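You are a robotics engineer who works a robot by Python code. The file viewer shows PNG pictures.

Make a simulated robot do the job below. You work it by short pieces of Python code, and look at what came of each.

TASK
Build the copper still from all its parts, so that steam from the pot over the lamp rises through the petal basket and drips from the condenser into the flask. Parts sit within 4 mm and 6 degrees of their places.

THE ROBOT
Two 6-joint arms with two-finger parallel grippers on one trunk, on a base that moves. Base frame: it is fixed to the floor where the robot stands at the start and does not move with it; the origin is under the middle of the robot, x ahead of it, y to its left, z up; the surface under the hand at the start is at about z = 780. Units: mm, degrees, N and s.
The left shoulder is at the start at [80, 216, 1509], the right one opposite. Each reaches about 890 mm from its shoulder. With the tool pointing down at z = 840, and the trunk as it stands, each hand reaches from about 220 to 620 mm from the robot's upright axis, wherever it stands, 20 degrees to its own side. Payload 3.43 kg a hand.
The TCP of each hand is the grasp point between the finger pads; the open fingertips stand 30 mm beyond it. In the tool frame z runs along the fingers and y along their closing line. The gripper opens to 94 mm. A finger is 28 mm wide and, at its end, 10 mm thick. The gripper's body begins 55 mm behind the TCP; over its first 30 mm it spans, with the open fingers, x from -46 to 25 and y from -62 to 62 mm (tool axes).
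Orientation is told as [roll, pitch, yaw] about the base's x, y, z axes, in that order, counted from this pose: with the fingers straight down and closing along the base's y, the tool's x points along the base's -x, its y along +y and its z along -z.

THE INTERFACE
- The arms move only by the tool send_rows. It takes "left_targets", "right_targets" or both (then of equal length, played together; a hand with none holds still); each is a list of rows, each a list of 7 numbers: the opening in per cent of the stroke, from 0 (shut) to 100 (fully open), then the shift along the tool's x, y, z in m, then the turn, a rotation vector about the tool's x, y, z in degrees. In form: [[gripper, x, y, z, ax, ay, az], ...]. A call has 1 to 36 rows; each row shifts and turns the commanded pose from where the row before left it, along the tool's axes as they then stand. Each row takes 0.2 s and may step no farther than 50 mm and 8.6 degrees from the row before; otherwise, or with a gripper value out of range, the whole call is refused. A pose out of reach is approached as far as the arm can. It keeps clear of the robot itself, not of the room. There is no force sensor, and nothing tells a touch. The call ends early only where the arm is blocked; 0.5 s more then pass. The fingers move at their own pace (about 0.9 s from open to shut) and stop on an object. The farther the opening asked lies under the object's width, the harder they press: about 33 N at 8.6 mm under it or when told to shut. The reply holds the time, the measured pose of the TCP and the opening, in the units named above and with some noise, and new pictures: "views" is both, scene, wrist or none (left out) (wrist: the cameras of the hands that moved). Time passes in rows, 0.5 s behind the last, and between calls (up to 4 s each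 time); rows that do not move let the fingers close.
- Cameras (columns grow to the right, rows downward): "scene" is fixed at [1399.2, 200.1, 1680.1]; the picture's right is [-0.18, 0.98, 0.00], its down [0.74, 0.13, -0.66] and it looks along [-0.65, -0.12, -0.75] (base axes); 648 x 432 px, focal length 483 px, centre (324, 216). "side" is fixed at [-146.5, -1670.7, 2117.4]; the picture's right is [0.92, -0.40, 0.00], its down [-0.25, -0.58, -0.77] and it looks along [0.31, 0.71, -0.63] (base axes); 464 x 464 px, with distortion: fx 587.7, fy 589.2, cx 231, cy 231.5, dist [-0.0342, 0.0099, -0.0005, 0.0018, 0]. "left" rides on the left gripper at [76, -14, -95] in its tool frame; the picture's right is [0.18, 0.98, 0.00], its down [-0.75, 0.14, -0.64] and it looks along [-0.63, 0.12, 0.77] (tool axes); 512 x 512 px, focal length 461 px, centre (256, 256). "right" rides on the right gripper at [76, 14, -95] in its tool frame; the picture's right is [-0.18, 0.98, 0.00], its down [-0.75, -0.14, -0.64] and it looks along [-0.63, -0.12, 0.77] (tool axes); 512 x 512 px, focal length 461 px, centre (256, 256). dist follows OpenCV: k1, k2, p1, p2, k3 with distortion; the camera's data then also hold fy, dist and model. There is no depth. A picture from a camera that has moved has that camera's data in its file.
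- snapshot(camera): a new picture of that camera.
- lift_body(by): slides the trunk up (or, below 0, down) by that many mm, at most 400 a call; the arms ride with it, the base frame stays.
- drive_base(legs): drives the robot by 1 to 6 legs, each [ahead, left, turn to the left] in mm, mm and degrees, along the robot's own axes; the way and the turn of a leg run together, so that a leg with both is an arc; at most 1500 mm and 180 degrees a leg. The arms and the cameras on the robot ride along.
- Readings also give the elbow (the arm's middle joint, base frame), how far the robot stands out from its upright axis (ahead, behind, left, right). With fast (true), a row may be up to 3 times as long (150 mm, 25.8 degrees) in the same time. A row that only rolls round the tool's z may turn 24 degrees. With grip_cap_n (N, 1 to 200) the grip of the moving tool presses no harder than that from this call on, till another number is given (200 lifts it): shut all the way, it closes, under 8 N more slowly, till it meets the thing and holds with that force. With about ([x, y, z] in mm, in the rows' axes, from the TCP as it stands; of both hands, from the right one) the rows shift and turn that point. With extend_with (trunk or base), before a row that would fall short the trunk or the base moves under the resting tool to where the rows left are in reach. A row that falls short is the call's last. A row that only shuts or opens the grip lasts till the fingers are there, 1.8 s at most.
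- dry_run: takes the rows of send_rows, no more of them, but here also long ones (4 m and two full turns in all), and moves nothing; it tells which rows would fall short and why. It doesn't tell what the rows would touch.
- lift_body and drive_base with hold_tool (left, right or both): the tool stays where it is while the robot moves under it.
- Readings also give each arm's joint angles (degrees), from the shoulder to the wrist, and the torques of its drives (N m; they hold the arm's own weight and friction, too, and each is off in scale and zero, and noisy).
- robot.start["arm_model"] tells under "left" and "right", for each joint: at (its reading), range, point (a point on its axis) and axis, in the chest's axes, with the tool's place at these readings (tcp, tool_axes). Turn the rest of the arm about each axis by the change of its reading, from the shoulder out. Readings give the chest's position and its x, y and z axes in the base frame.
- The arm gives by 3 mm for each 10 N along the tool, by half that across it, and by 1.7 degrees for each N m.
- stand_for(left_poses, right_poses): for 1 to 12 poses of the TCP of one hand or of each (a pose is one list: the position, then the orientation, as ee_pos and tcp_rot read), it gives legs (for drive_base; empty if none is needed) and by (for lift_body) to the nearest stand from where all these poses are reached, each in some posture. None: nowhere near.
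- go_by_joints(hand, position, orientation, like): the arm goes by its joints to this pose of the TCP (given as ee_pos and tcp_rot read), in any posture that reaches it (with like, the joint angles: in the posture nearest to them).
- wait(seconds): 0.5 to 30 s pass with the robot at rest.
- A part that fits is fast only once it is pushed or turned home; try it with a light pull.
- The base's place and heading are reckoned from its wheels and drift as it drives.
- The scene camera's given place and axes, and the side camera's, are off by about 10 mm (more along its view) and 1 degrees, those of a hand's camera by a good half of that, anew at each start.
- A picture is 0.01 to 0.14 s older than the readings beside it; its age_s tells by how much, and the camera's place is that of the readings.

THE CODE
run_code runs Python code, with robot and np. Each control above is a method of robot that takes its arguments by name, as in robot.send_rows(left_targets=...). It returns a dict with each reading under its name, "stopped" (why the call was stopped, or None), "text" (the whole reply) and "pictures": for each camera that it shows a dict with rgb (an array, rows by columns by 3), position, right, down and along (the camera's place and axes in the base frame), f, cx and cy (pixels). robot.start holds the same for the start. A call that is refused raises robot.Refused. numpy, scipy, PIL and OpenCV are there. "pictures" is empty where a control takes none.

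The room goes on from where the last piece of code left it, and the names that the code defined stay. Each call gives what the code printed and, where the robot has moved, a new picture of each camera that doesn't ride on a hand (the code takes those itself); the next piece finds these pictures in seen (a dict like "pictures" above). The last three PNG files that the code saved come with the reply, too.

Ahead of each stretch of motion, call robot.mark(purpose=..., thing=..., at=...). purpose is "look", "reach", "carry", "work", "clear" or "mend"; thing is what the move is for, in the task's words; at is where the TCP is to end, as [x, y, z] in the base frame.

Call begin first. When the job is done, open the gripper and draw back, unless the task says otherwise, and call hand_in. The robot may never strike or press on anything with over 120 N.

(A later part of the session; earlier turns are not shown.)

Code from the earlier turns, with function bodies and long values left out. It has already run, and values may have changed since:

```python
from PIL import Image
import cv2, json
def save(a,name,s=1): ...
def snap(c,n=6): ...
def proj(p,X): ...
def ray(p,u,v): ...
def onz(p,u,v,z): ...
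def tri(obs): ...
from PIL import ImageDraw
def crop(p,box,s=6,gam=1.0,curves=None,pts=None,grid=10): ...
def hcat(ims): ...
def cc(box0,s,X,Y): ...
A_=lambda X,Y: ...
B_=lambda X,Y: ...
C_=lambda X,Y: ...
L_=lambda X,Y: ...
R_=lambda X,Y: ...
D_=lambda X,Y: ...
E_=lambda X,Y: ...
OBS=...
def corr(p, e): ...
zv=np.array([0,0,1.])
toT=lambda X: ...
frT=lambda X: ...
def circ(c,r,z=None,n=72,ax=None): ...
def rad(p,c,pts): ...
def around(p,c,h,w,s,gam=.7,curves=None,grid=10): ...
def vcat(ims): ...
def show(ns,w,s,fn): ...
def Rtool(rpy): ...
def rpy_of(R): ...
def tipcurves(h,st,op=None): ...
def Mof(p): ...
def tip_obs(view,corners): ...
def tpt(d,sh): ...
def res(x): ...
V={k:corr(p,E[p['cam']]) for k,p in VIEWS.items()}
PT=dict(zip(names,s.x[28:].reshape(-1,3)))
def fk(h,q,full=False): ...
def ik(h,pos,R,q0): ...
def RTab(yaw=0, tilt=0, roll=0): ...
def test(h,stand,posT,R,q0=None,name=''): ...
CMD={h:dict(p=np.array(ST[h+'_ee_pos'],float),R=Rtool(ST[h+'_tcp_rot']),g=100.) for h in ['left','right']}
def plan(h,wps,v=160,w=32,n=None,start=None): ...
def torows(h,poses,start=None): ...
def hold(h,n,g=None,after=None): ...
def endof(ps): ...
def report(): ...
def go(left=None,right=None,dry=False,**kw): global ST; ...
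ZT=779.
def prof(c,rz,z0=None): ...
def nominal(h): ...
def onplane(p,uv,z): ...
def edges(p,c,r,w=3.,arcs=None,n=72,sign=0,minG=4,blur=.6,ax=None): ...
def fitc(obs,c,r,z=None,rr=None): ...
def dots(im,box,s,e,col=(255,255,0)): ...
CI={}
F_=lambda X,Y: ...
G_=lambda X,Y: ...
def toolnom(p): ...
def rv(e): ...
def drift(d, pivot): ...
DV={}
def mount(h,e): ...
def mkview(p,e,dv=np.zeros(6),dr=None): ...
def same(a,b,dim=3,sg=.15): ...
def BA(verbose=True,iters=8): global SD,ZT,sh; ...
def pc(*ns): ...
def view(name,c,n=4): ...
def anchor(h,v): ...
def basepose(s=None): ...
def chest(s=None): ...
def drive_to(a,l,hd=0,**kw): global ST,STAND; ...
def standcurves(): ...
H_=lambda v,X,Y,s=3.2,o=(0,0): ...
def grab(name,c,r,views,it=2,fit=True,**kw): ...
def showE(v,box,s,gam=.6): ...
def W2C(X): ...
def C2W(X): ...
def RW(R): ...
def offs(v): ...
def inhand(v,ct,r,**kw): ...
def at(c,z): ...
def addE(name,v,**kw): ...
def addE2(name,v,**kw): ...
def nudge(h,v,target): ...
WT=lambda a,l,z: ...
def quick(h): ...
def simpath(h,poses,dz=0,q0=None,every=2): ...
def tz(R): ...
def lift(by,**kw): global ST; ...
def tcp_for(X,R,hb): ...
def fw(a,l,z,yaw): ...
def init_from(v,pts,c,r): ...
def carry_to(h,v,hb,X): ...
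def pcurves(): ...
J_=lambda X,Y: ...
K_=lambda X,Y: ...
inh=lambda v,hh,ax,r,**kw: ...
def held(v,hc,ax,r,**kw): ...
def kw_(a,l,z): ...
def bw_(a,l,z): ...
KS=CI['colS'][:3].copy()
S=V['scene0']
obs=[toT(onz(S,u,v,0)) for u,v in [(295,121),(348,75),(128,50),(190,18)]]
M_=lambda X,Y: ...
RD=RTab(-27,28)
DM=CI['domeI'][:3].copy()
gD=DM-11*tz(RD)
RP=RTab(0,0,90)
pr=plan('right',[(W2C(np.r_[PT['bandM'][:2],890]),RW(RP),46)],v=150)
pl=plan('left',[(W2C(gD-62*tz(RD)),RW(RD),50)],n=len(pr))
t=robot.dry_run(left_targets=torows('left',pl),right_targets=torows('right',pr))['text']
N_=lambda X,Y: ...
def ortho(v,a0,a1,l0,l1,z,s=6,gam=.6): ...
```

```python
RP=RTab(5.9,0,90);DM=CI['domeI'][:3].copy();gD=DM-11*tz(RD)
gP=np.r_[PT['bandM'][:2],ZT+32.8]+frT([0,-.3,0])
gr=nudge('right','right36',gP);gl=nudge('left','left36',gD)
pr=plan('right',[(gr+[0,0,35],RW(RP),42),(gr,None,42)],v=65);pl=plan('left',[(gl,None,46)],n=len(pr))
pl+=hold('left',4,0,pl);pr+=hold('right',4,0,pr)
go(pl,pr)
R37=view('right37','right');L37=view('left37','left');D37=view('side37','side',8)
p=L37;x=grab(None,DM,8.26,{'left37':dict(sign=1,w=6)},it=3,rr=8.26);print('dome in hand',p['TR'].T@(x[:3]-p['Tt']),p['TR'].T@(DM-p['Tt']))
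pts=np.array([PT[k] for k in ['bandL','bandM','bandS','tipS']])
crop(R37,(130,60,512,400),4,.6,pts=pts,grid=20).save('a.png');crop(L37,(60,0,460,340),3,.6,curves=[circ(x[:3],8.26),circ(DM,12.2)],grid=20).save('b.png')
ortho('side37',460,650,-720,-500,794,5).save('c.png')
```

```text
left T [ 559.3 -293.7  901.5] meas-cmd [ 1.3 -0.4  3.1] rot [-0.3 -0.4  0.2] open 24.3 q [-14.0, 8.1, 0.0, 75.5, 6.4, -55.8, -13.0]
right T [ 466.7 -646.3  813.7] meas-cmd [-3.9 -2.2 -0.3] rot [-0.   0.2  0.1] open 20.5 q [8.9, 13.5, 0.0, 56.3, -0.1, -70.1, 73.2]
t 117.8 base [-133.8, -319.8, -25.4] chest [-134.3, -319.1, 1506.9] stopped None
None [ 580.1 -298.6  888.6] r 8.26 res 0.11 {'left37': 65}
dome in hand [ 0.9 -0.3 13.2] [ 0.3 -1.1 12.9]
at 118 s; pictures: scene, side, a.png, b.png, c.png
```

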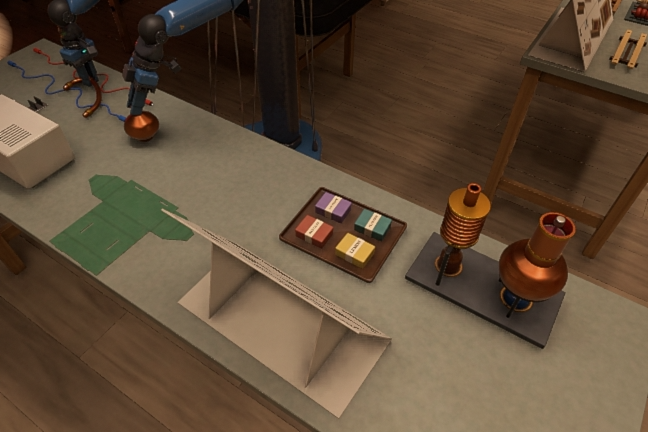

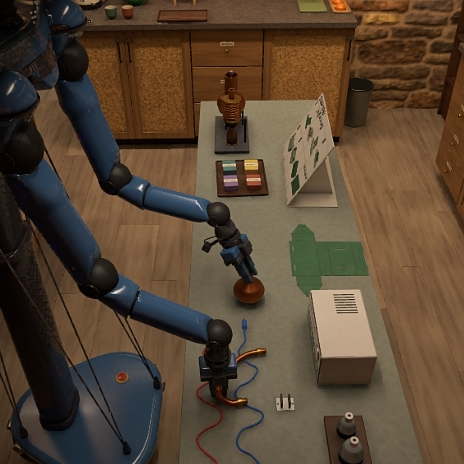

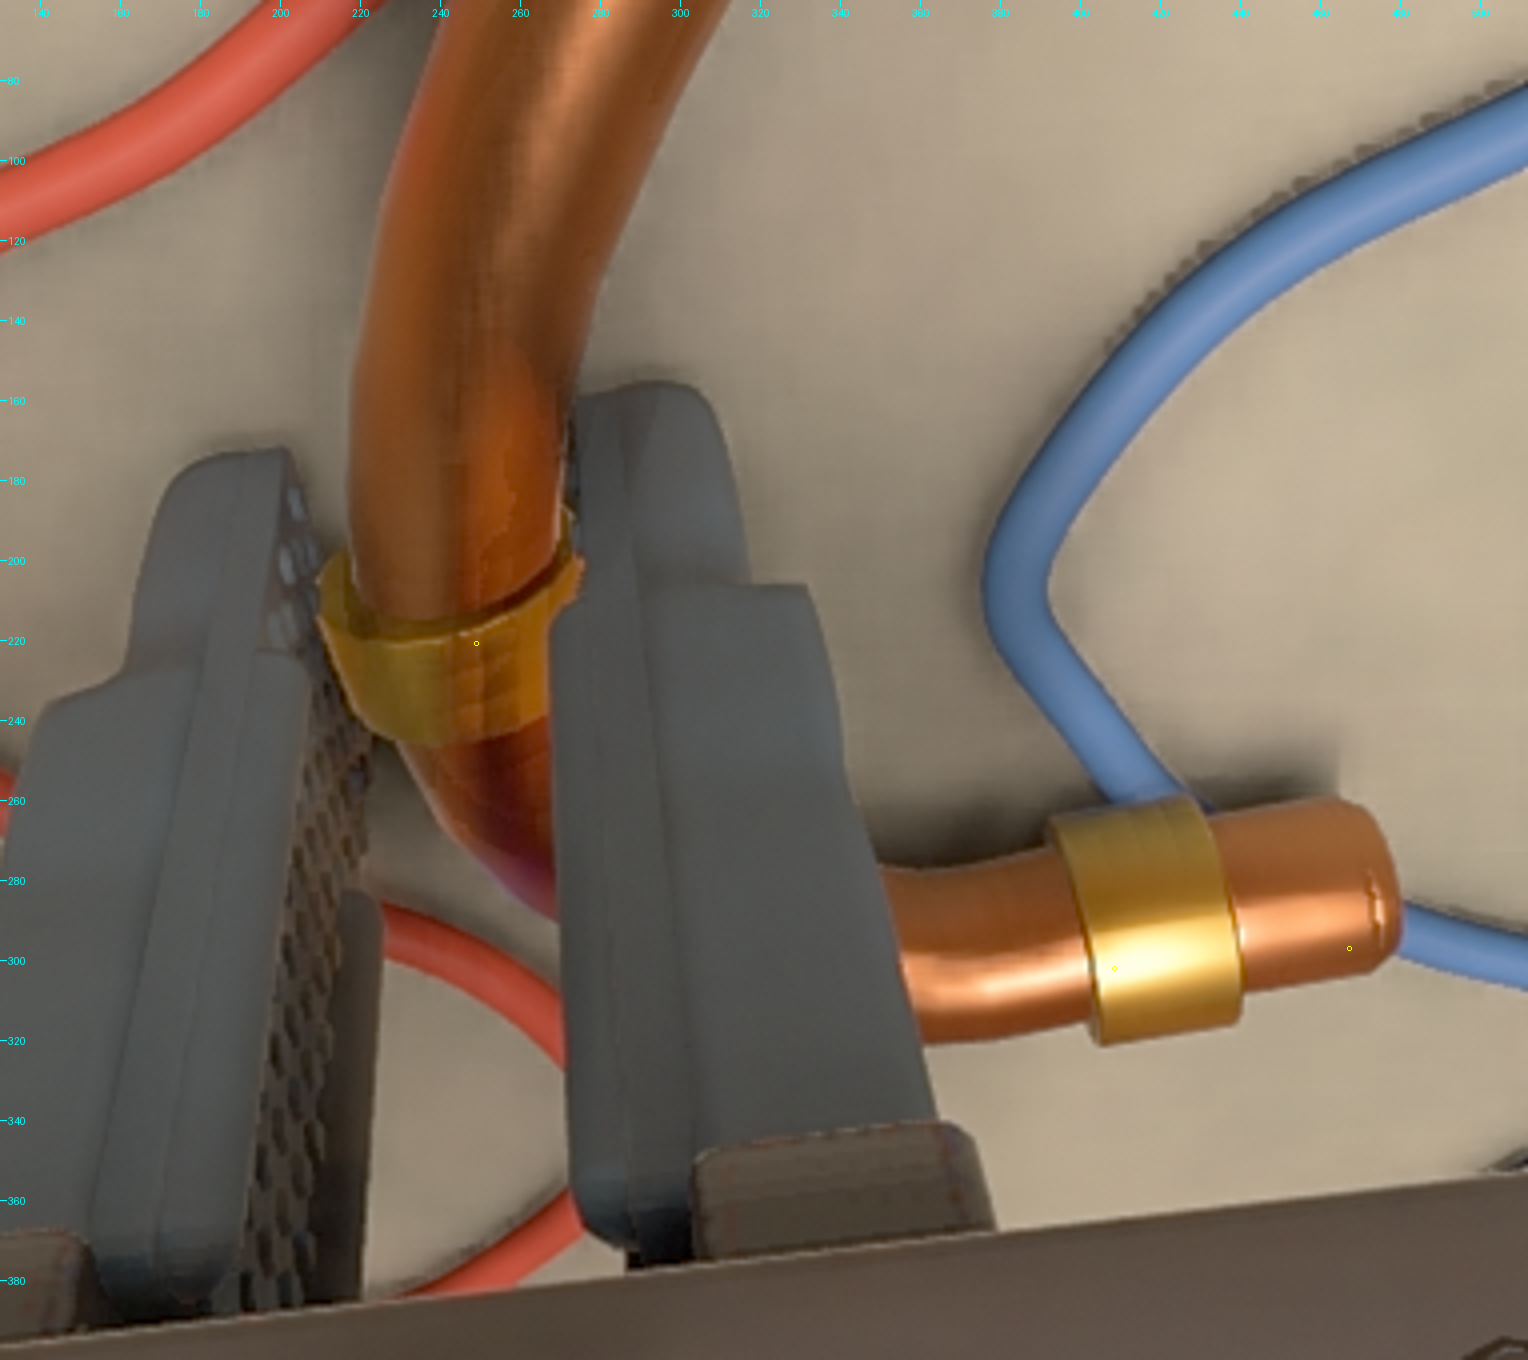

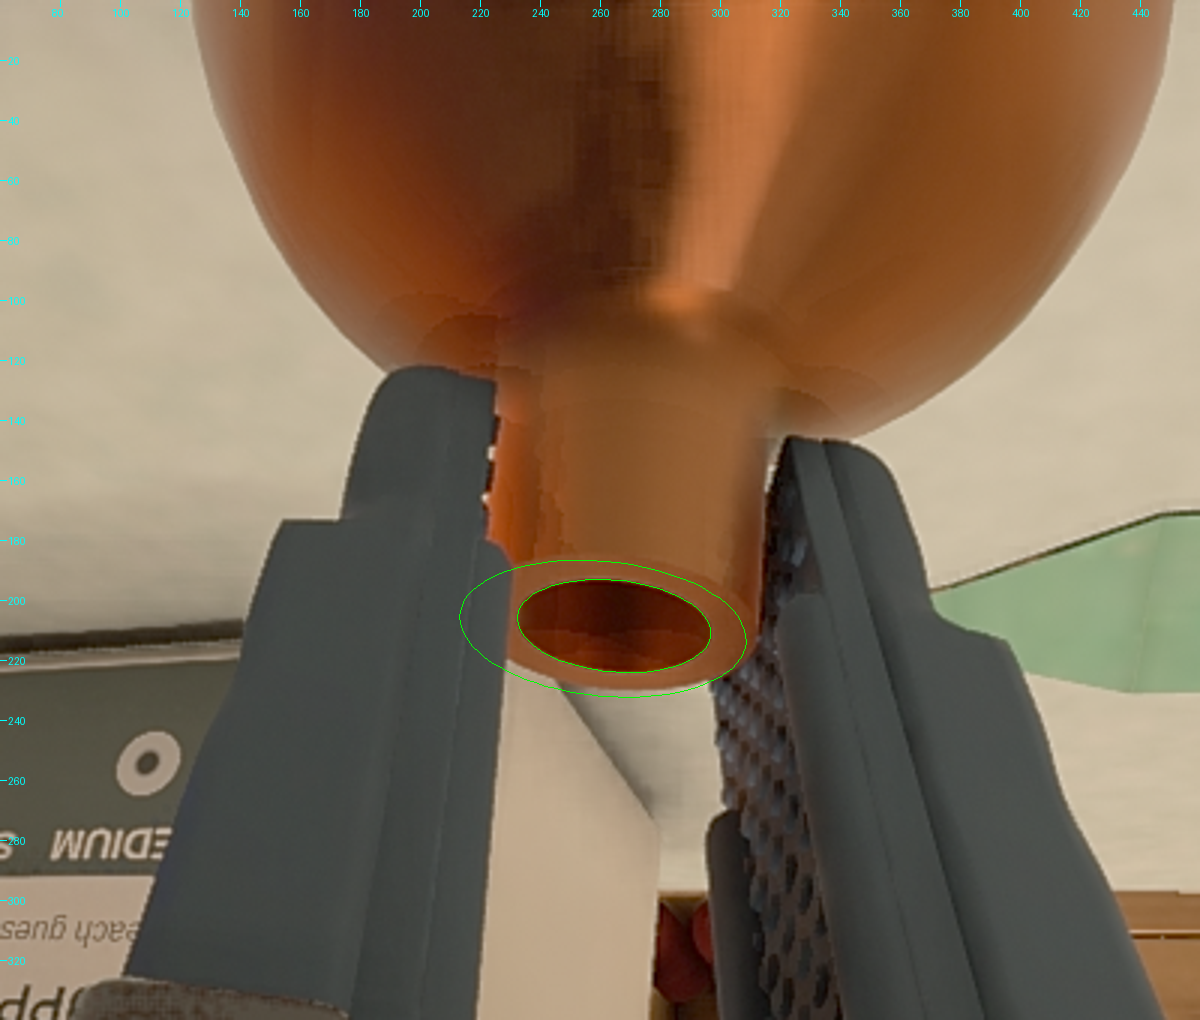

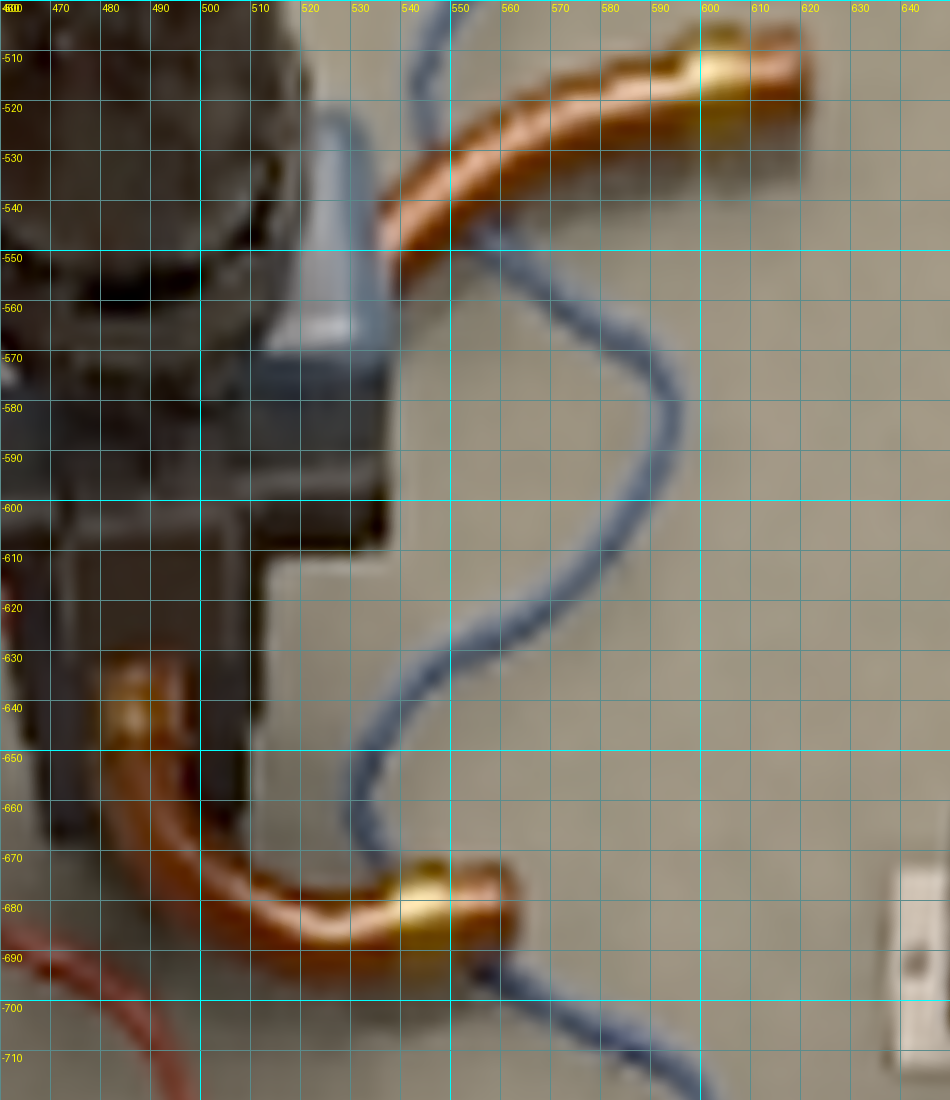

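```python
p=V['left37'];hD=p['TR'].T@(x[:3]-p['Tt']);aD=p['TR'].T@zv;hDb=hD-aD*(CI['domeI'][2]-ZT);print(hDb)
# pipe in the hand, first estimate
p=V['right37'];D37=V['side37']
O_=lambda X,Y:H_('right37',X,Y,4,(130,60))[1:]
bS=onz(p,*O_(1146,921),793.8);tS=onz(p,*O_(1394,884),794.2);bL=frT([602,-515,793.2])+ (bS-frT([544.5,-682,793.8]))
print(toT(bS),toT(tS),toT(bL),np.linalg.norm(bL-bS))
toH=lambda X:p['TR'].T@(X-p['Tt'])
hS0,hL0,hTS0=toH(bS),toH(bL),toH(tS);print(hS0,hTS0,hL0,toH(PT['bandM']))
d=hL0-hS0;print('in-plane turn',np.degrees(np.arctan2(d[1],d[0])-np.arctan2(88.2,154.6)))
cT=toT(C2W(chest()[0]));print(cT)
CMD['right']['p']=CMD['right']['p']+frT([-2,0,0]);CMD['left']['p']=CMD['left']['p']+frT([1,-.5,1])
a0,l0=cT[:2]
pr=plan('right',[(CMD['right']['p']+[0,0,70],None,0),(WT(495,-635,1000),RW(RTab(4,15,62)),0),(WT(505,-605,1110),RW(RTab(2,38,12)),0),(WT(518,-575,1190),RW(RTab(0,58,-40)),0),(WT(a0+510,l0-200,1228),RW(RTab(-2,72,-86)),0)],v=130,w=38)
pl=plan('left',[(CMD['left']['p']+[0,0,60],None,0),(WT(a0+570,l0+90,1200),RW(RTab(-27,28)),0)],v=110)
print(len(pr),len(pl));simpath('right',pr,every=3);simpath('left',pl,every=6);go(pl,pr,dry=True)
for i,(q,R,_) in enumerate(pr):
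    if i%3==0:print(i,'long end',toT(C2W(q+R@hL0)),'left tcp',toT(C2W(pl[min(i,len(pl)-1)][0])))
```

```text
[ 52.3  -0.2 107.9]
[ 543.2 -683.3  793.8] [ 563.4 -680.2  794.2] [ 600.7 -516.3  793.2] 176.62279014894983
[-40.   52.2  20. ] [-39.   72.6  19.5] [120.2 126.6  19.9] [ 1.4  1.2 17.5]
in-plane turn -4.786892185452194
[  16.9 -353.5 1506.8]
30 16
0 [ 468.6 -644.1  819.2] [  8.6  13.1   0.   57.8  -0.  -71.   73.5] err 0.0 dq 2 elb [ 185.8 -588.2 1162.6] wr [ 468.6 -644.  1024.2]
3 [ 468.6 -644.1  886.6] [  8.6   8.8   0.   76.5   0.  -84.9  72.9] err 0.0 dq 7 elb [ 159.9 -583.1 1154.6] wr [ 467.4 -643.8 1091.6]
6 [ 472.8 -637.2  967.8] [  8.4   2.7   0.   97.9   1.8 -90.5  55.9] err 0.0 dq 6 elb [ 122.9 -575.6 1146.9] wr [ 435.9 -636.7 1169.4]
9 [ 477.7 -626.6 1029.9] [  7.2  -0.7   0.  111.5   2.5 -90.9  38.7] err 0.0 dq 6 elb [ 101.8 -570.8 1144.3] wr [ 407.3 -623.7 1222.4]
12 [ 481.9 -613.4 1077.3] [  5.4  -3.9   0.  120.9   2.7 -87.   20.3] err 0.0 dq 6 elb [  82.1 -567.  1143. ] wr [ 378.9 -608.6 1254.5]
15 [ 486.6 -600.  1117.9] [  4.4  -6.2   0.  127.4   4.6 -82.    0.8] err 0.0 dq 6 elb [  67.6 -565.  1142.8] wr [ 356.1 -600.4 1276. ]
18 [ 492.3 -587.1 1155.1] [  0.5  -7.7   0.  132.2   0.2 -76.6 -16.5] err 0.0 dq 6 elb [  58.  -564.7 1143. ] wr [ 340.3 -579.8 1292.4]
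21 [ 497.9 -574.8 1185.6] [ -1.3  -9.3   0.  135.    0.1 -69.3 -36.4] err 0.0 dq 7 elb [  47.7 -564.8 1143.5] wr [ 327.1 -571.1 1298.9]
24 [ 502.7 -563.7 1208.1] [ -5.1 -10.3   0.  136.2  -5.3 -62.9 -53.8] err 0.0 dq 6 elb [  41.2 -566.5 1143.9] wr [ 319.8 -554.6 1300.3]
27 [ 507.  -553.7 1225.1] [ -7.7 -11.7   0.  136.2  -9.3 -54.9 -72.3] err 0.0 dq 6 elb [  32.9 -568.5 1144.7] wr [ 314.3 -543.7 1294.5]
29 [ 508.  -551.2 1228.4] [ -7.9 -12.1   0.  136.   -9.5 -52.5 -77.8] err 0.0 dq 1 elb [  30.3 -569.  1144.9] wr [ 313.2 -542.6 1291.6]
0 [ 559.  -293.8  903.8] [-14.    8.3   0.   75.9   6.1 -56.7 -13.1] err 0.0 dq 1 elb [ 174.5 -159.9 1153.9] wr [ 473.7 -249.2 1084.8]
6 [ 560.1 -290.8 1028.4] [-13.6   7.9   0.   98.8   5.4 -79.3 -11.1] err 0.0 dq 4 elb [ 172.4 -158.6 1153.3] wr [ 474.7 -246.3 1209.4]
12 [ 567.5 -270.7 1160.8] [ -10.5   15.8    0.   113.6    6.9 -102.1  -11.3] err 0.0 dq 4 elb [ 220.4 -165.1 1168.7] wr [ 482.1 -226.2 1341.8]
15 [ 570.8 -261.8 1200.4] [  -9.2   19.7    0.   116.2    7.7 -108.7  -11.5] err 0.0 dq 1 elb [ 243.4 -166.7 1178.7] wr [ 485.5 -217.2 1381.3]
30 rows: every row is in reach
0 long end [ 601.9 -514.2  798.9] left tcp [ 575.3 -295.6  903.5]
3 long end [ 600.7 -513.1  866.9] left tcp [ 575.3 -295.6  961.5]
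6 long end [ 562.5 -478.9  959.9] left tcp [ 576.4 -292.6 1028. ]
9 long end [ 515.9 -455.3 1013.2] left tcp [ 579.3 -284.7 1094.4]
12 long end [ 469.7 -449.  1032.1] left tcp [ 583.7 -272.5 1160.5]
15 long end [ 436.6 -463.1 1036.1] left tcp [ 586.9 -263.5 1200. ]
18 long end [ 428.6 -498.3 1029.5] left tcp [ 586.9 -263.5 1200. ]
21 long end [ 439.  -545.5 1031.1] left tcp [ 586.9 -263.5 1200. ]
24 long end [ 461.2 -600.5 1046.4] left tcp [ 586.9 -263.5 1200. ]
27 long end [ 491.4 -651.9 1081.6] left tcp [ 586.9 -263.5 1200. ]
at 118 s; pictures: scene, side
```

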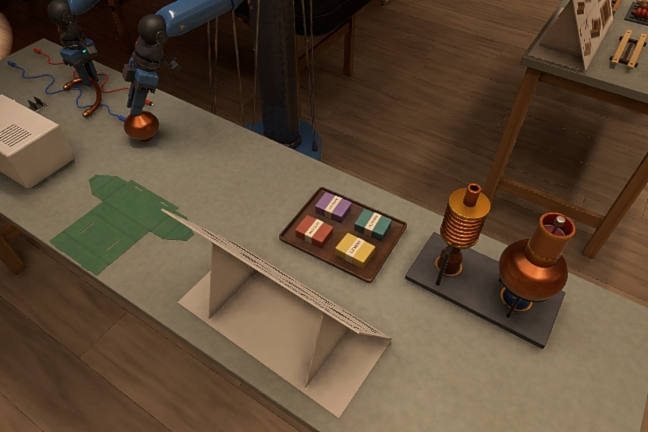

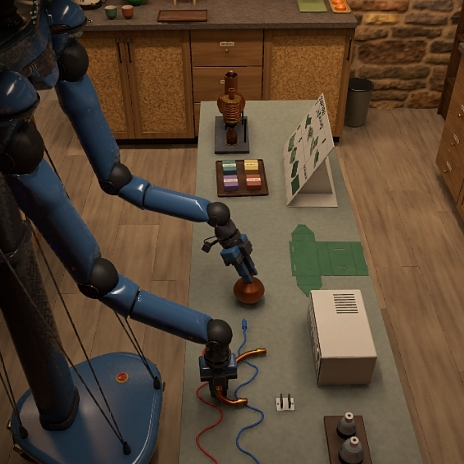

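```python
pr=plan('right',[(CMD['right']['p']+[0,0,70],None,0),(WT(495,-635,1000),RW(RTab(4,18,60)),0),(WT(510,-605,1110),RW(RTab(2,44,10)),0),(WT(525,-575,1190),RW(RTab(0,68,-40)),0),(WT(a0+535,l0-200,1228),RW(RTab(-2,90,-85.2)),0)],v=130,w=40)
simpath('right',pr,every=6)
t=robot.dry_run(left_targets=torows('left',pl+[pl[-1]]*(len(pr)-len(pl))),right_targets=torows('right',pr))['text'];print(len(pr),t)
if 'every row' in t:
    robot.mark(purpose='carry',thing='dome and swan-neck pipe to the still',at=[float(x) for x in frT([530,785,1150])])
    go(pl,pr)
    R38=view('right38','right');L38=view('left38','left');D38=view('side38','side',10);S38=view('scene38','scene')
    p=R38;pts=np.array([p['TR']@h+p['Tt'] for h in (hS0,hTS0,hL0)]);print(toT(pts))
    crop(R38,(130,60,512,400),4,.6,pts=pts,grid=20).save('a.png')
    u,v=proj(D38,p['Tt'])[0];crop(D38,(int(u-70),int(v-50),int(u+50),int(v+100)),9,.6,pts=pts).save('b.png')
    crop(D38,(180,300,300,450),6,.6).save('c.png')
    held('left38',hD,aD,8.26,sign=1,w=3)
```

```text
0 [ 468.6 -644.1  819.2] [  8.6  13.1   0.   57.9  -0.  -71.   73.5] err 0.0 dq 2 elb [ 185.8 -588.2 1162.6] wr [ 468.6 -644.  1024.2]
6 [ 472.8 -636.9  970.1] [  8.6   1.4   0.   99.6   2.3 -88.4  53.8] err 0.0 dq 6 elb [ 114.6 -574.2 1145.7] wr [ 427.3 -636.3 1170. ]
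12 [ 485.9 -611.9 1081.7] [  5.5  -6.6   0.  122.2   3.6 -79.4  16. ] err 0.0 dq 7 elb [  64.9 -564.6 1142.8] wr [ 364.3 -607.3 1246.7]
18 [ 499.  -584.1 1163.2] [ -0.3 -11.9   0.  131.7  -0.5 -61.5 -21.2] err 0.0 dq 6 elb [  31.  -563.7 1144.9] wr [ 324.7 -575.5 1270.7]
24 [ 518.8 -560.4 1214.6] [ -6.9 -14.3   0.  130.  -13.5 -36.7 -52.7] err 0.0 dq 4 elb [  16.  -569.3 1146.8] wr [ 317.5 -546.8 1250.9]
28 [ 533.  -551.4 1228.4] [ -7.7 -13.6   0.  125.1 -20.1 -22.8 -66.6] err 0.0 dq 1 elb [  20.4 -569.7 1146.2] wr [ 328.2 -542.4 1228.3]
29 every row is in reach
left T [ 570.8 -262.5 1197.9] meas-cmd [-0.  -0.7 -2.5] rot [-0.2 -0.2  0.1] open 24.3 q [-9.2, 19.5, 0.0, 116.6, 7.9, -108.5, -11.2]
right T [ 535.4 -550.6 1227.2] meas-cmd [ 2.4  0.9 -1.2] rot [0.1 0.4 0.2] open 20.4 q [-7.7, -13.5, 0.0, 125.2, -19.2, -23.2, -67.3]
t 124.7 base [-133.8, -319.8, -25.4] chest [-133.1, -319.6, 1505.0] stopped None
[[ 575.2 -508.4 1178.1]
 [ 574.6 -507.7 1157.7]
 [ 569.7 -661.5 1090.2]]
left38 in hand [ 0.6 -0.2 13.7] was [ 0.9 -0.3 13.2] res 0.11 72
at 125 s; pictures: scene, side, a.png, b.png, c.png
```

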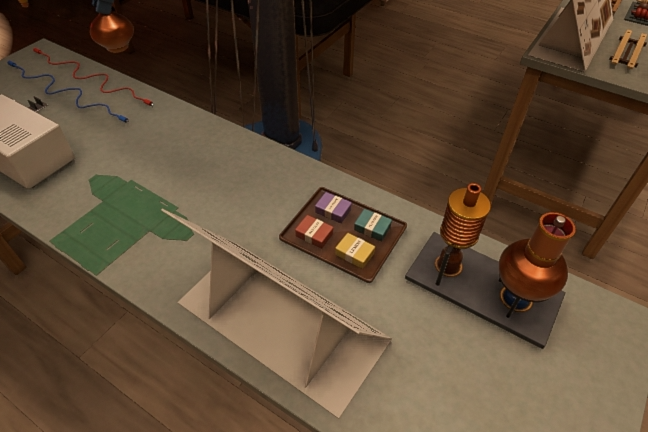

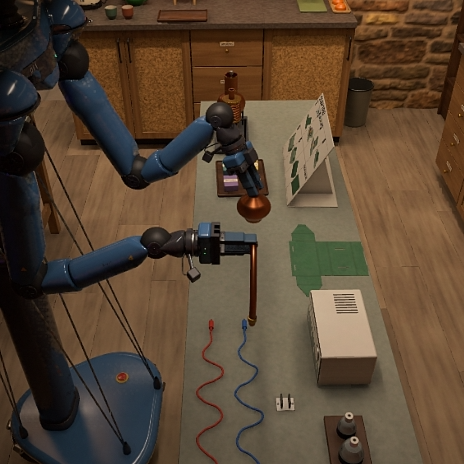

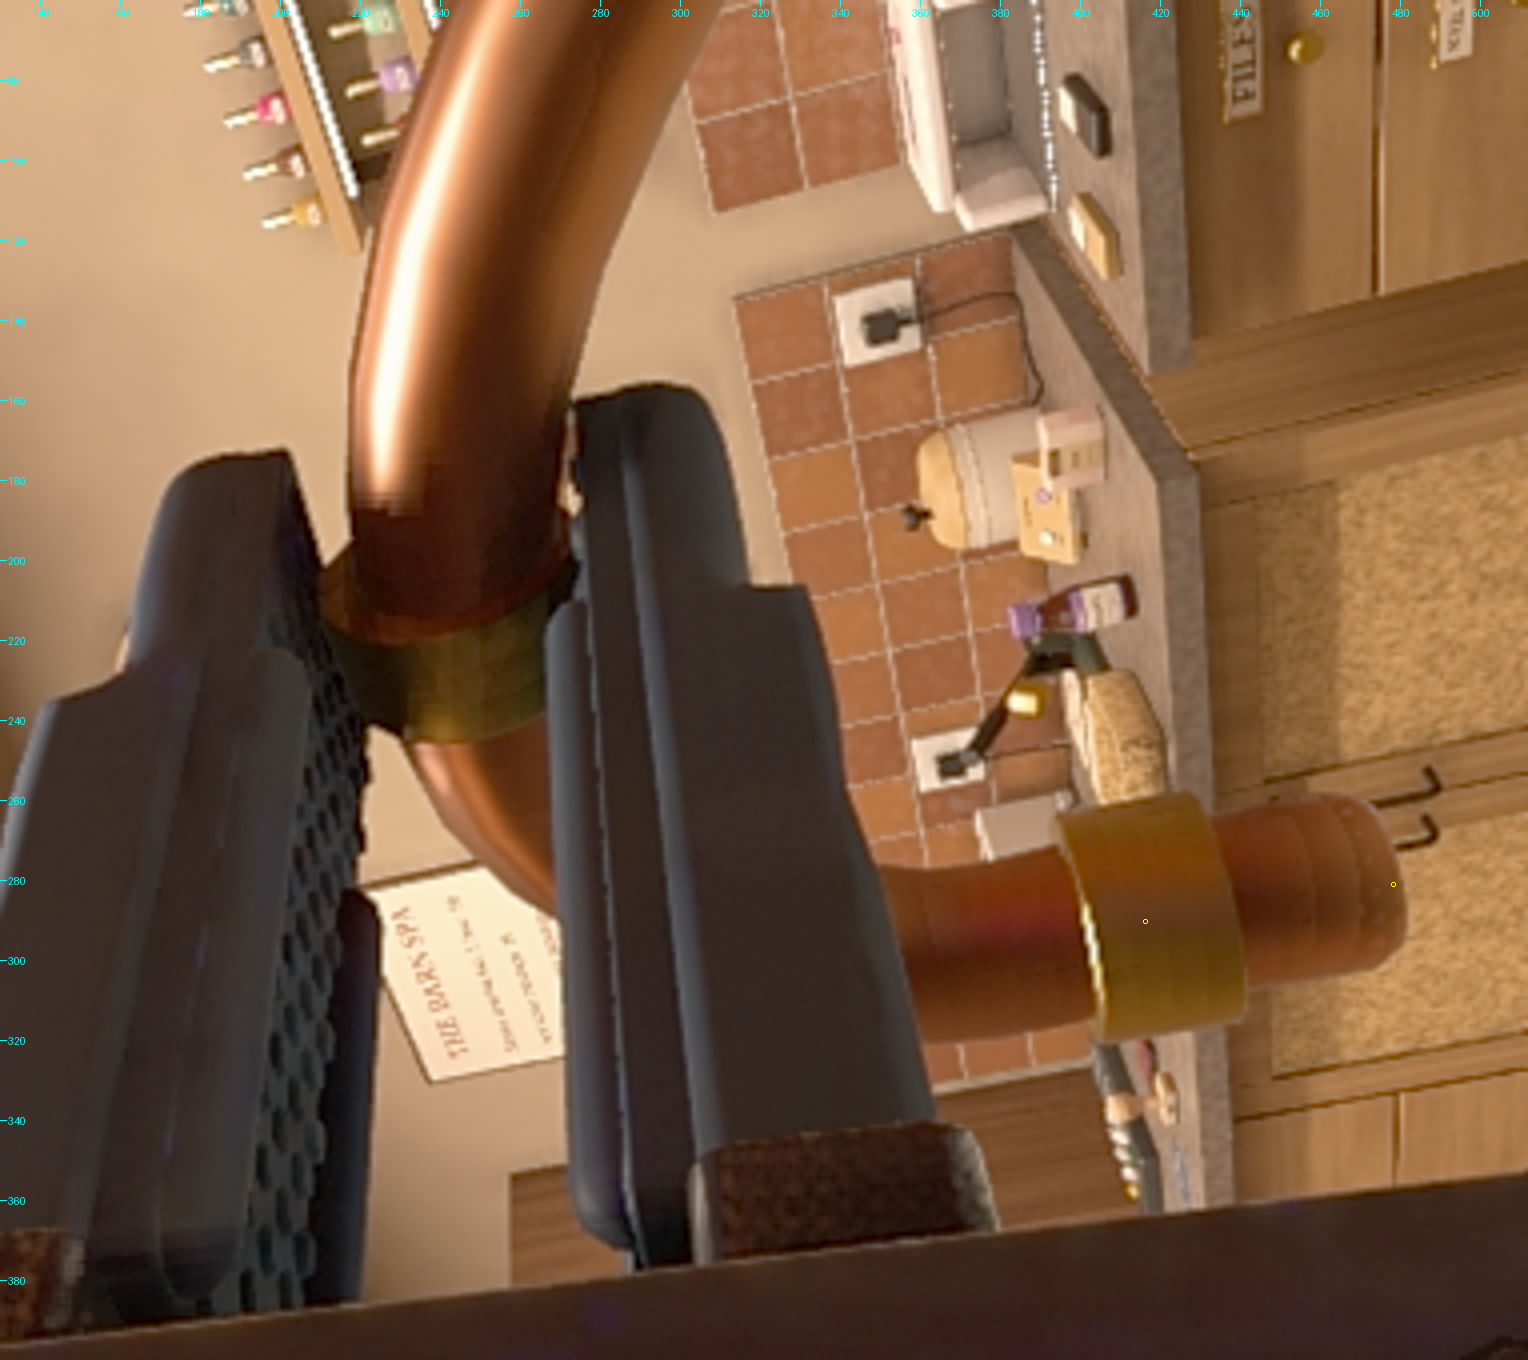

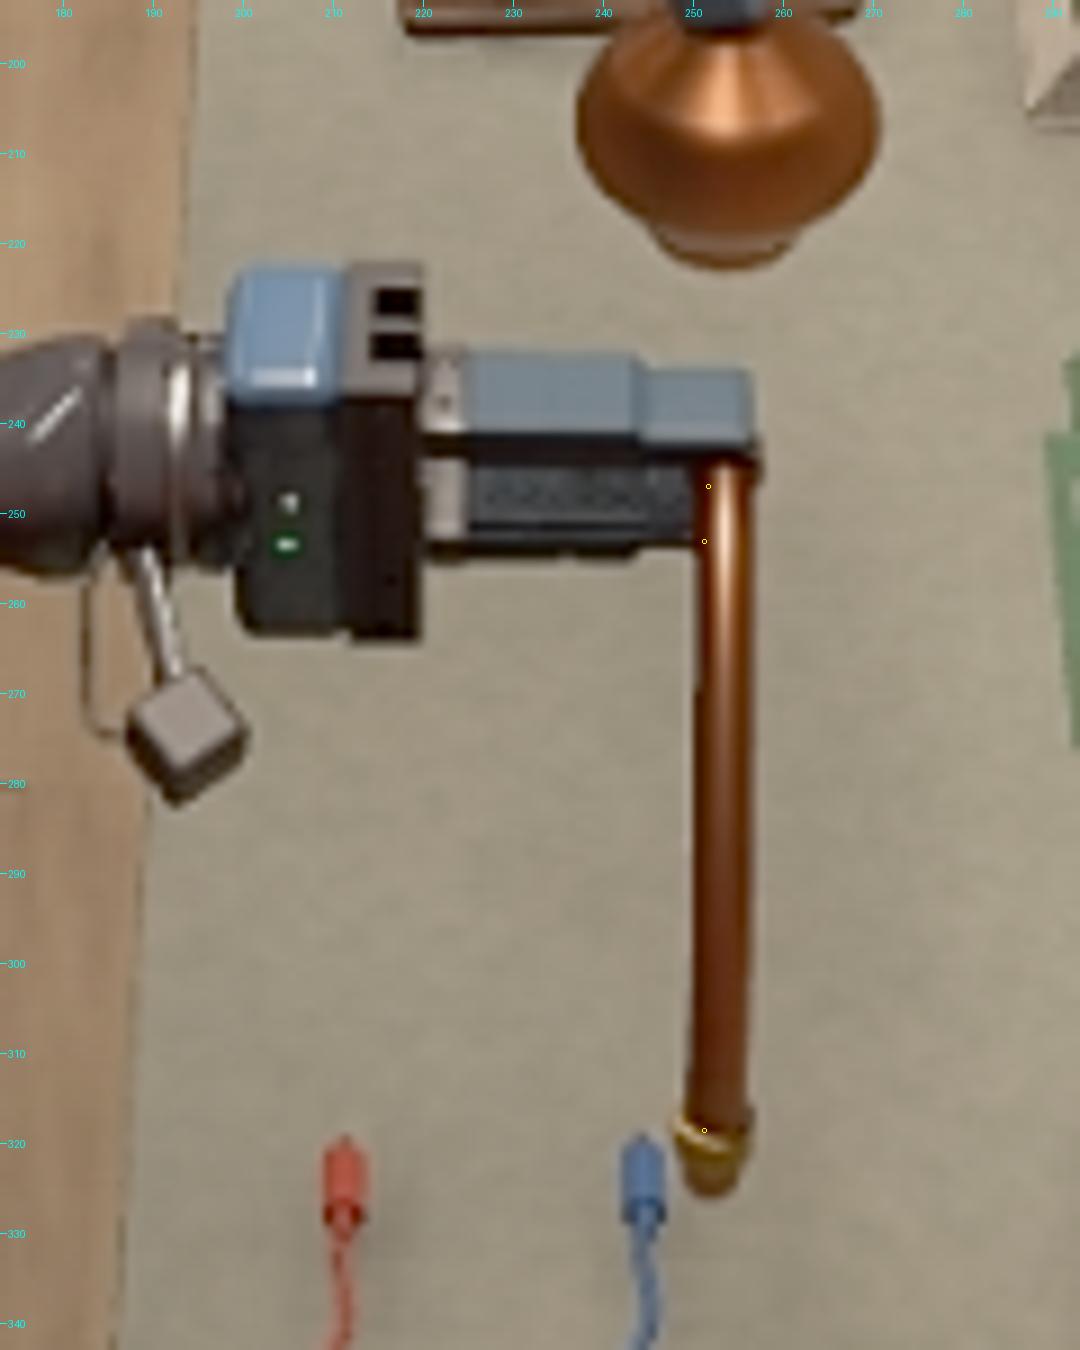

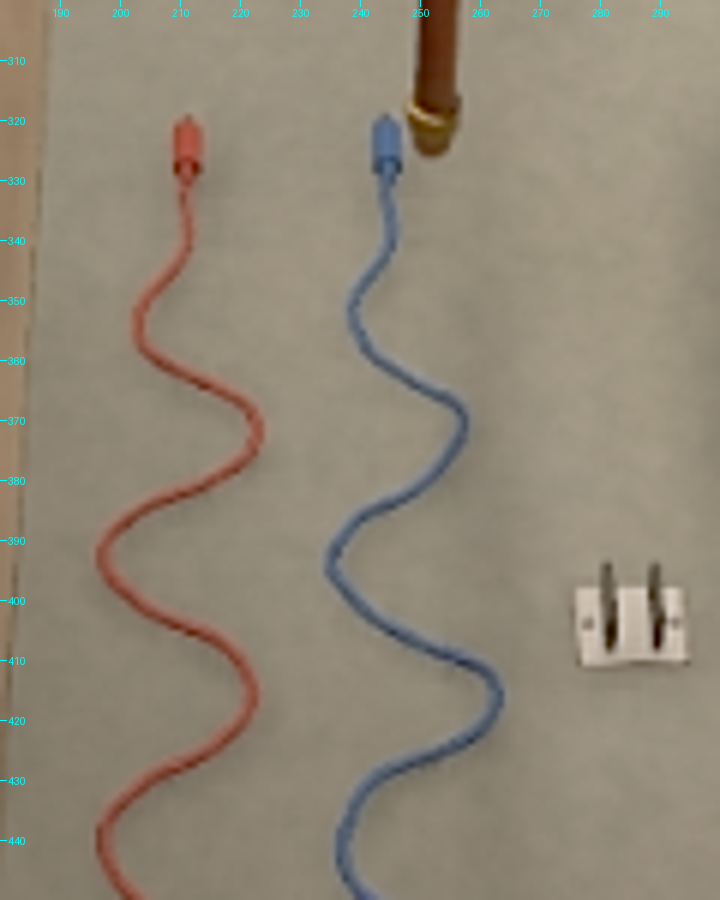

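```python
drive_to(-10,755)
R39=view('right39','right');L39=view('left39','left');S39=view('scene39','scene',10);D39=view('side39','side',10)
pts=np.array([PT[k] for k in['cardF','cardT','cardB']])
hcat([crop(R39,(0,0,512,420),1.7,.6,curves=[circ(CI['condS'][:3],8.2)],pts=pts,grid=40),crop(L39,(0,0,512,420),1.7,.6,curves=[circ(KS,25.8)],pts=pts,grid=40)]).save('a.png')
p=R39;pts=np.array([p['TR']@h+p['Tt'] for h in (hS0,hTS0,hL0)]);p=L39;top=p['TR']@hD+p['Tt'];print(toT(pts),toT(top))
crop(S39,(380,30,648,260),6,.6,pts=pts,curves=[circ(top,8.2),circ(top,24.3,top[2]-107.7)]).save('b.png')
crop(D39,(190,20,290,160),9,.6,pts=pts,curves=[circ(top,8.2),circ(top,24.3,top[2]-107.7)]).save('c.png')
```

```text
leg [ -46.8 1107.7    2.1]
left T [ 534.2  875.1 1199.3] meas-cmd [ 2.1  1.1 -1.7] rot [-0.3 -0.1  0.1] open 24.3 q [-9.2, 19.5, 0.0, 116.5, 7.9, -108.5, -11.3]
right T [ 517.   584.3 1226.5] meas-cmd [ 3.6  1.8 -2.2] rot [-0.4  0.6  0.2] open 20.4 q [-7.7, -13.4, 0.0, 125.2, -19.0, -23.6, -68.0]
t 131.5 base [263.9, 707.7, -21.5] chest [263.0, 705.2, 1505.5] stopped None
T [ -30.8  752.  1505.5] hd 1.1581854088167052
[[ 552.9  627.3 1177.2]
 [ 552.2  627.8 1156.8]
 [ 557.5  473.4 1090.6]] [ 554.3  870.  1187.2]
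at 132 s; pictures: scene, side, a.png, b.png, c.png
```

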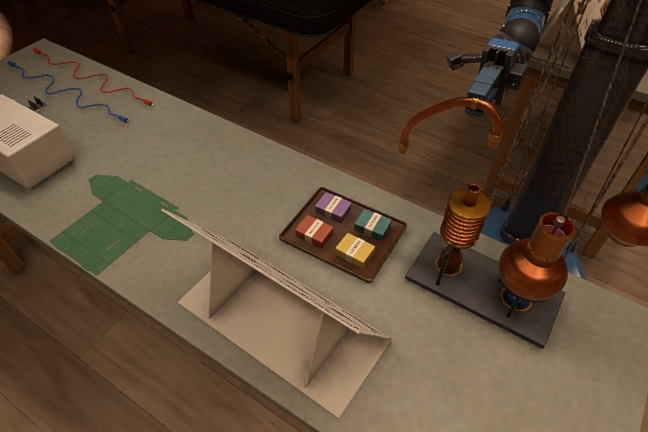

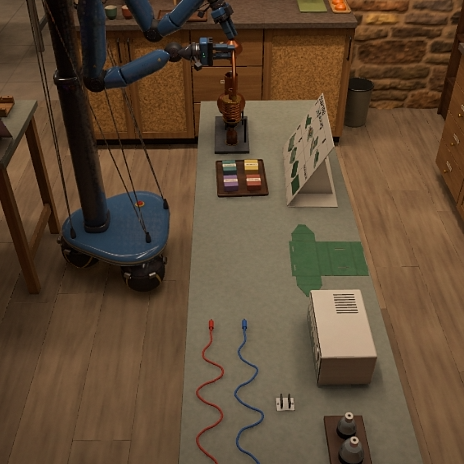

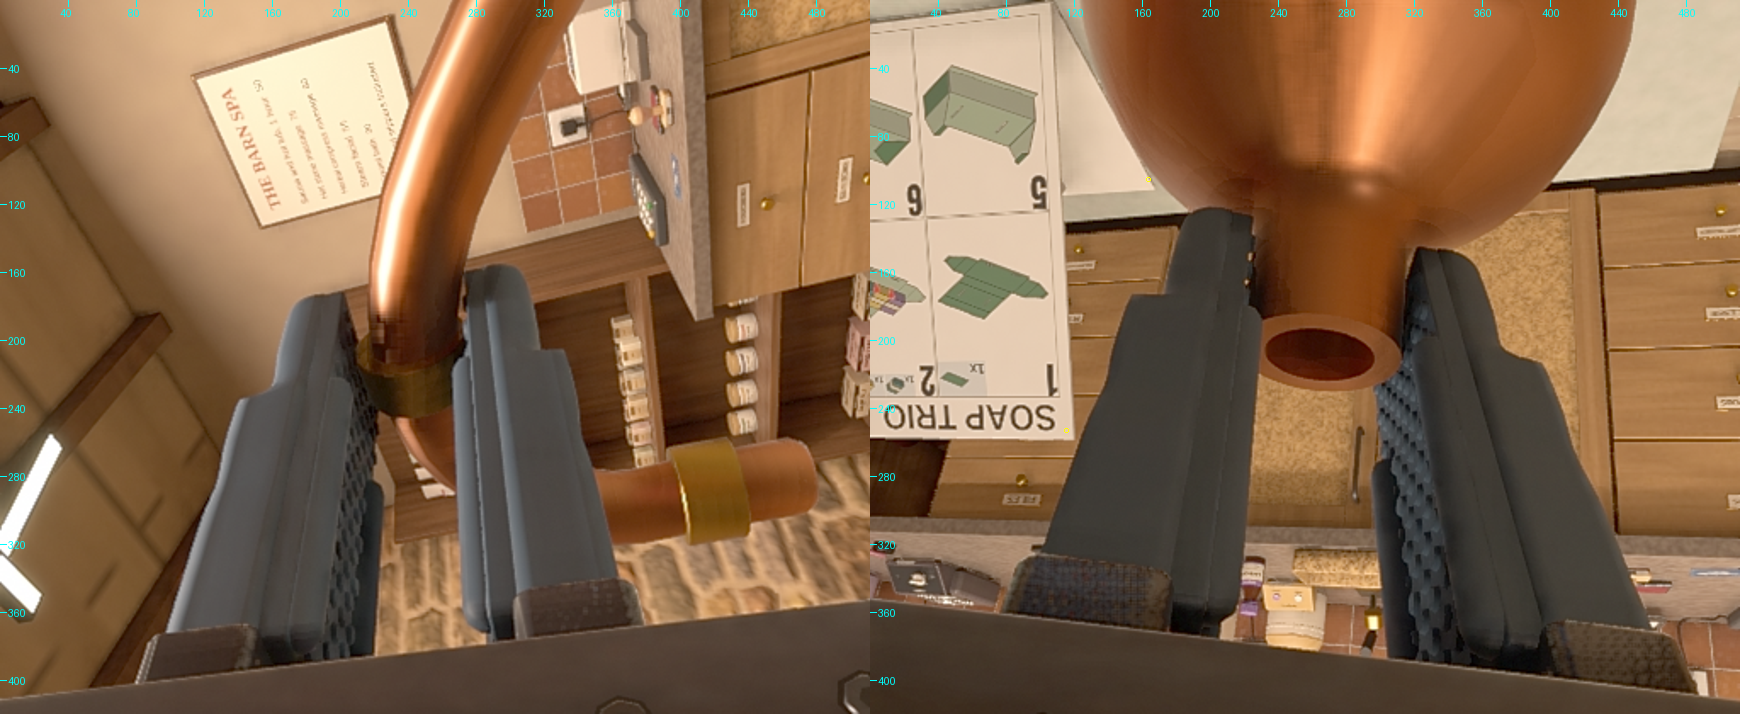

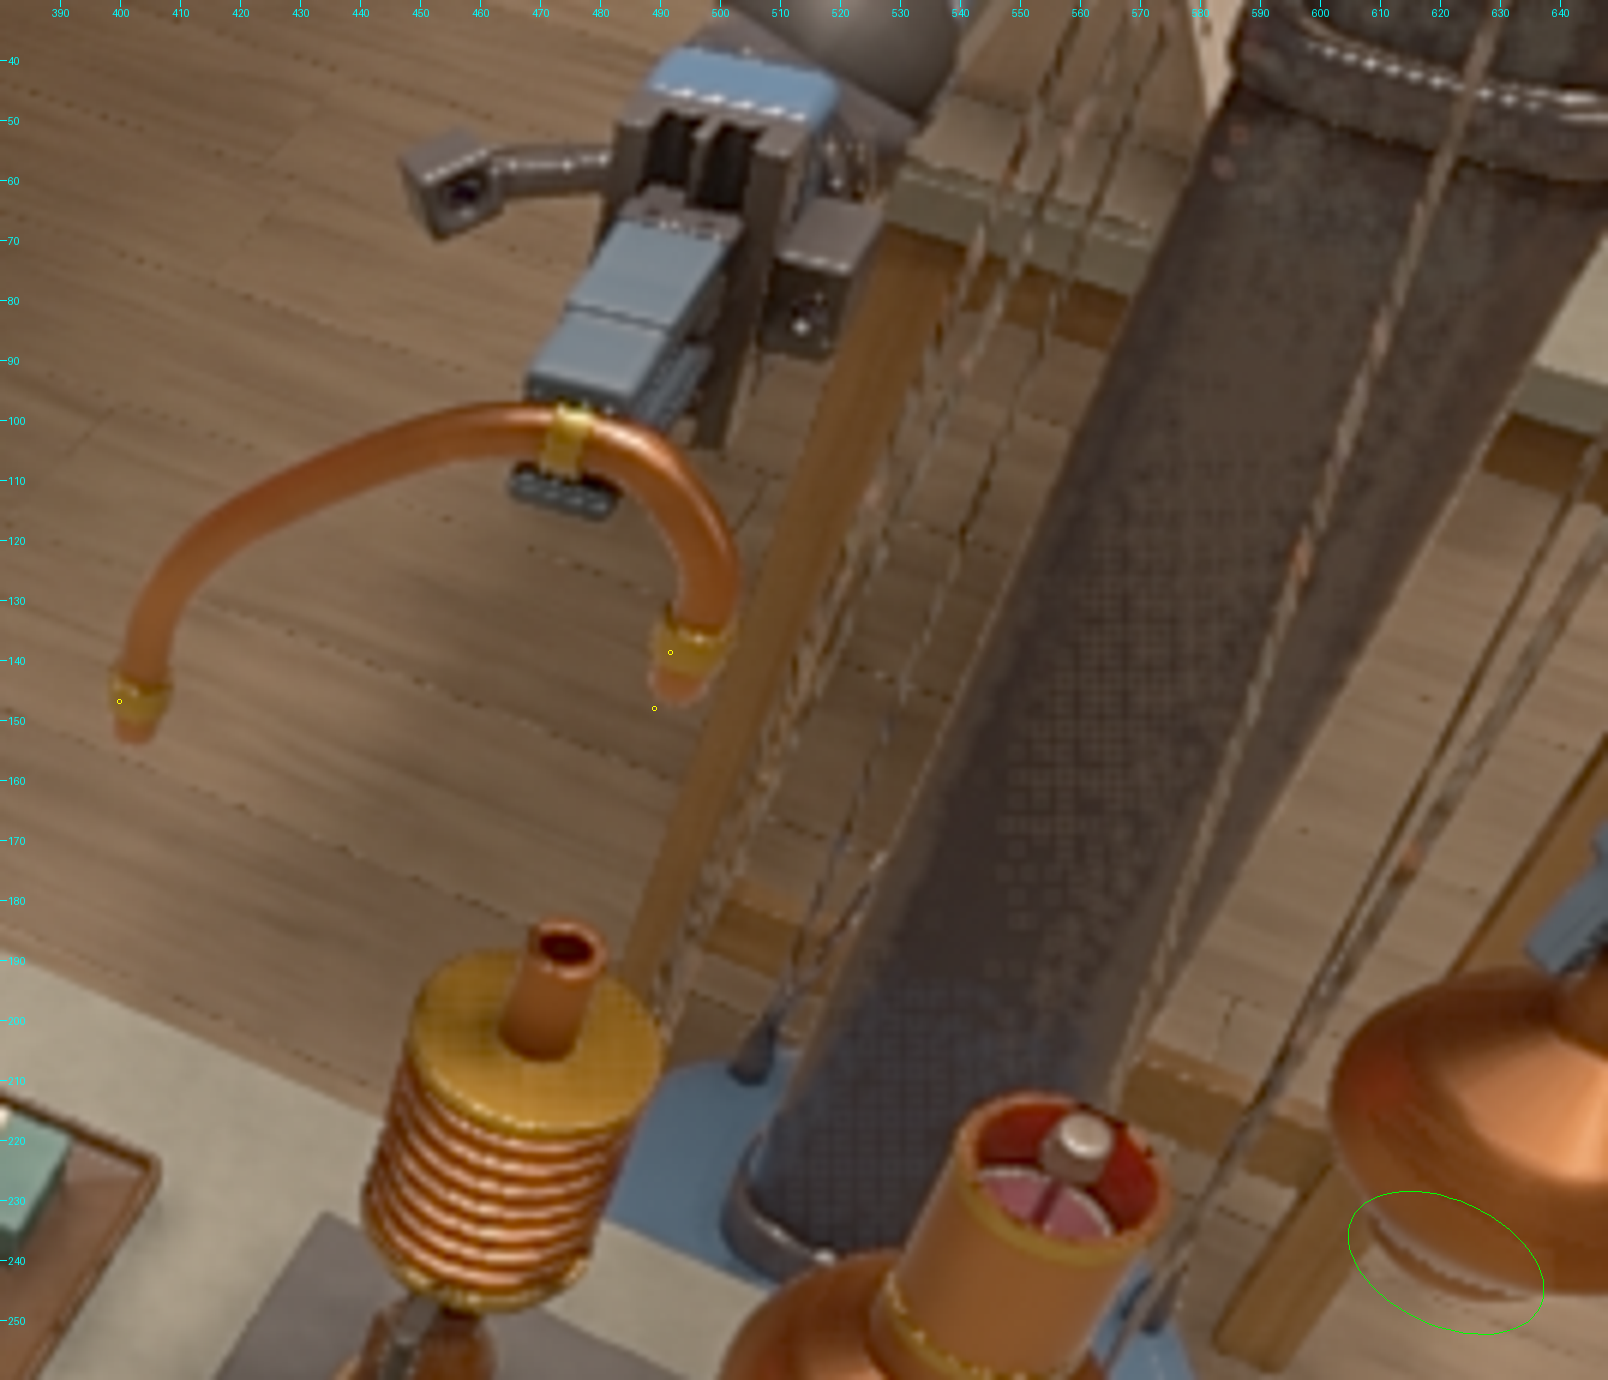

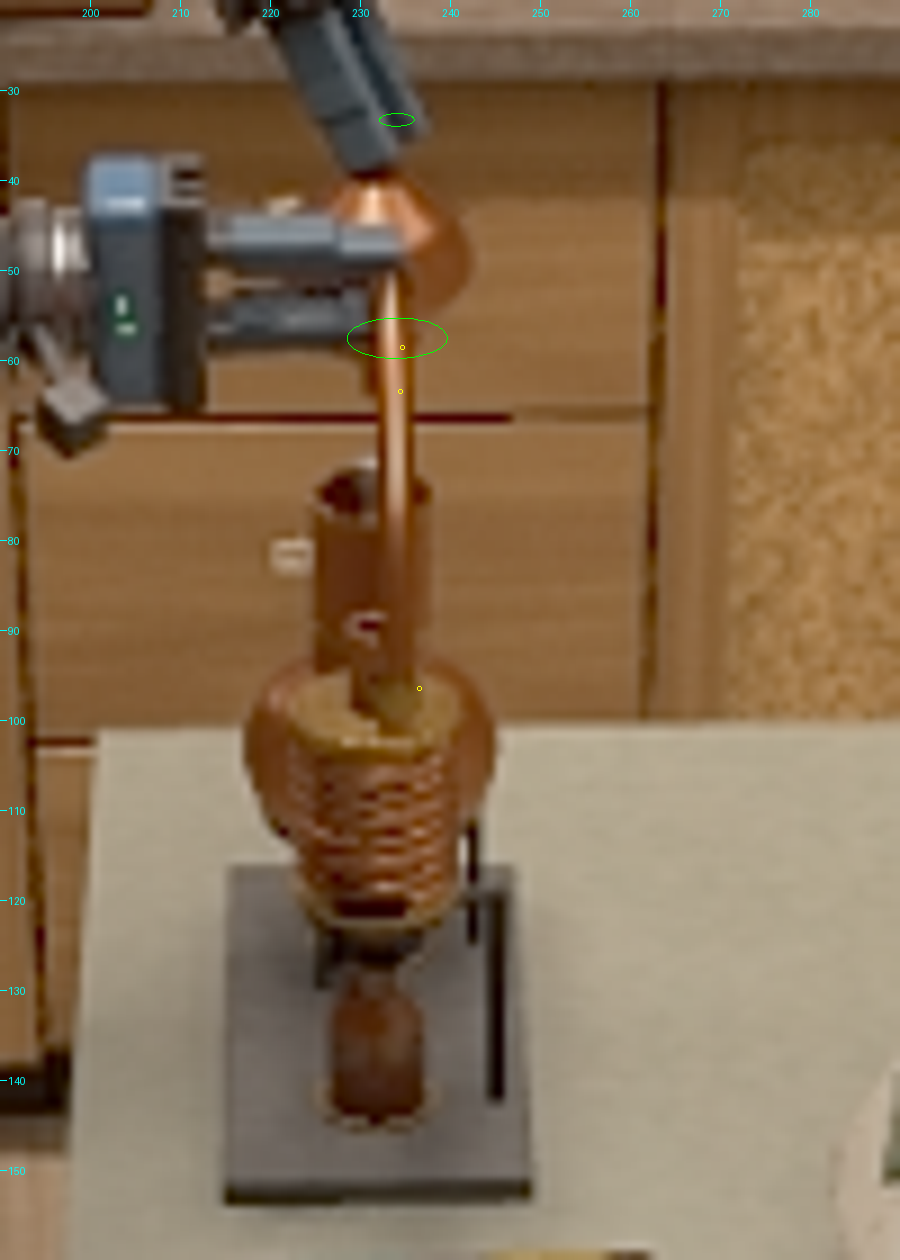

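```python
import inspect
cs=[circ(CI[k][:3],CI[k][3]) for k in ['colS','potS','condS','condP']]
a=crop(V['left39'],(0,0,512,512),1.8,0.8,curves=cs,grid=50);b=crop(V['right39'],(0,0,512,512),1.8,0.8,curves=cs,grid=50)
hcat([a,b]).save('a.png')
crop(V['scene39'],(330,40,648,330),4,0.8,curves=cs,grid=20).save('b.png')
crop(V['side39'],(130,80,350,330),4,0.8,curves=cs,grid=20).save('c.png')
```

```text
at 132 s; pictures: a.png, b.png, c.png
```

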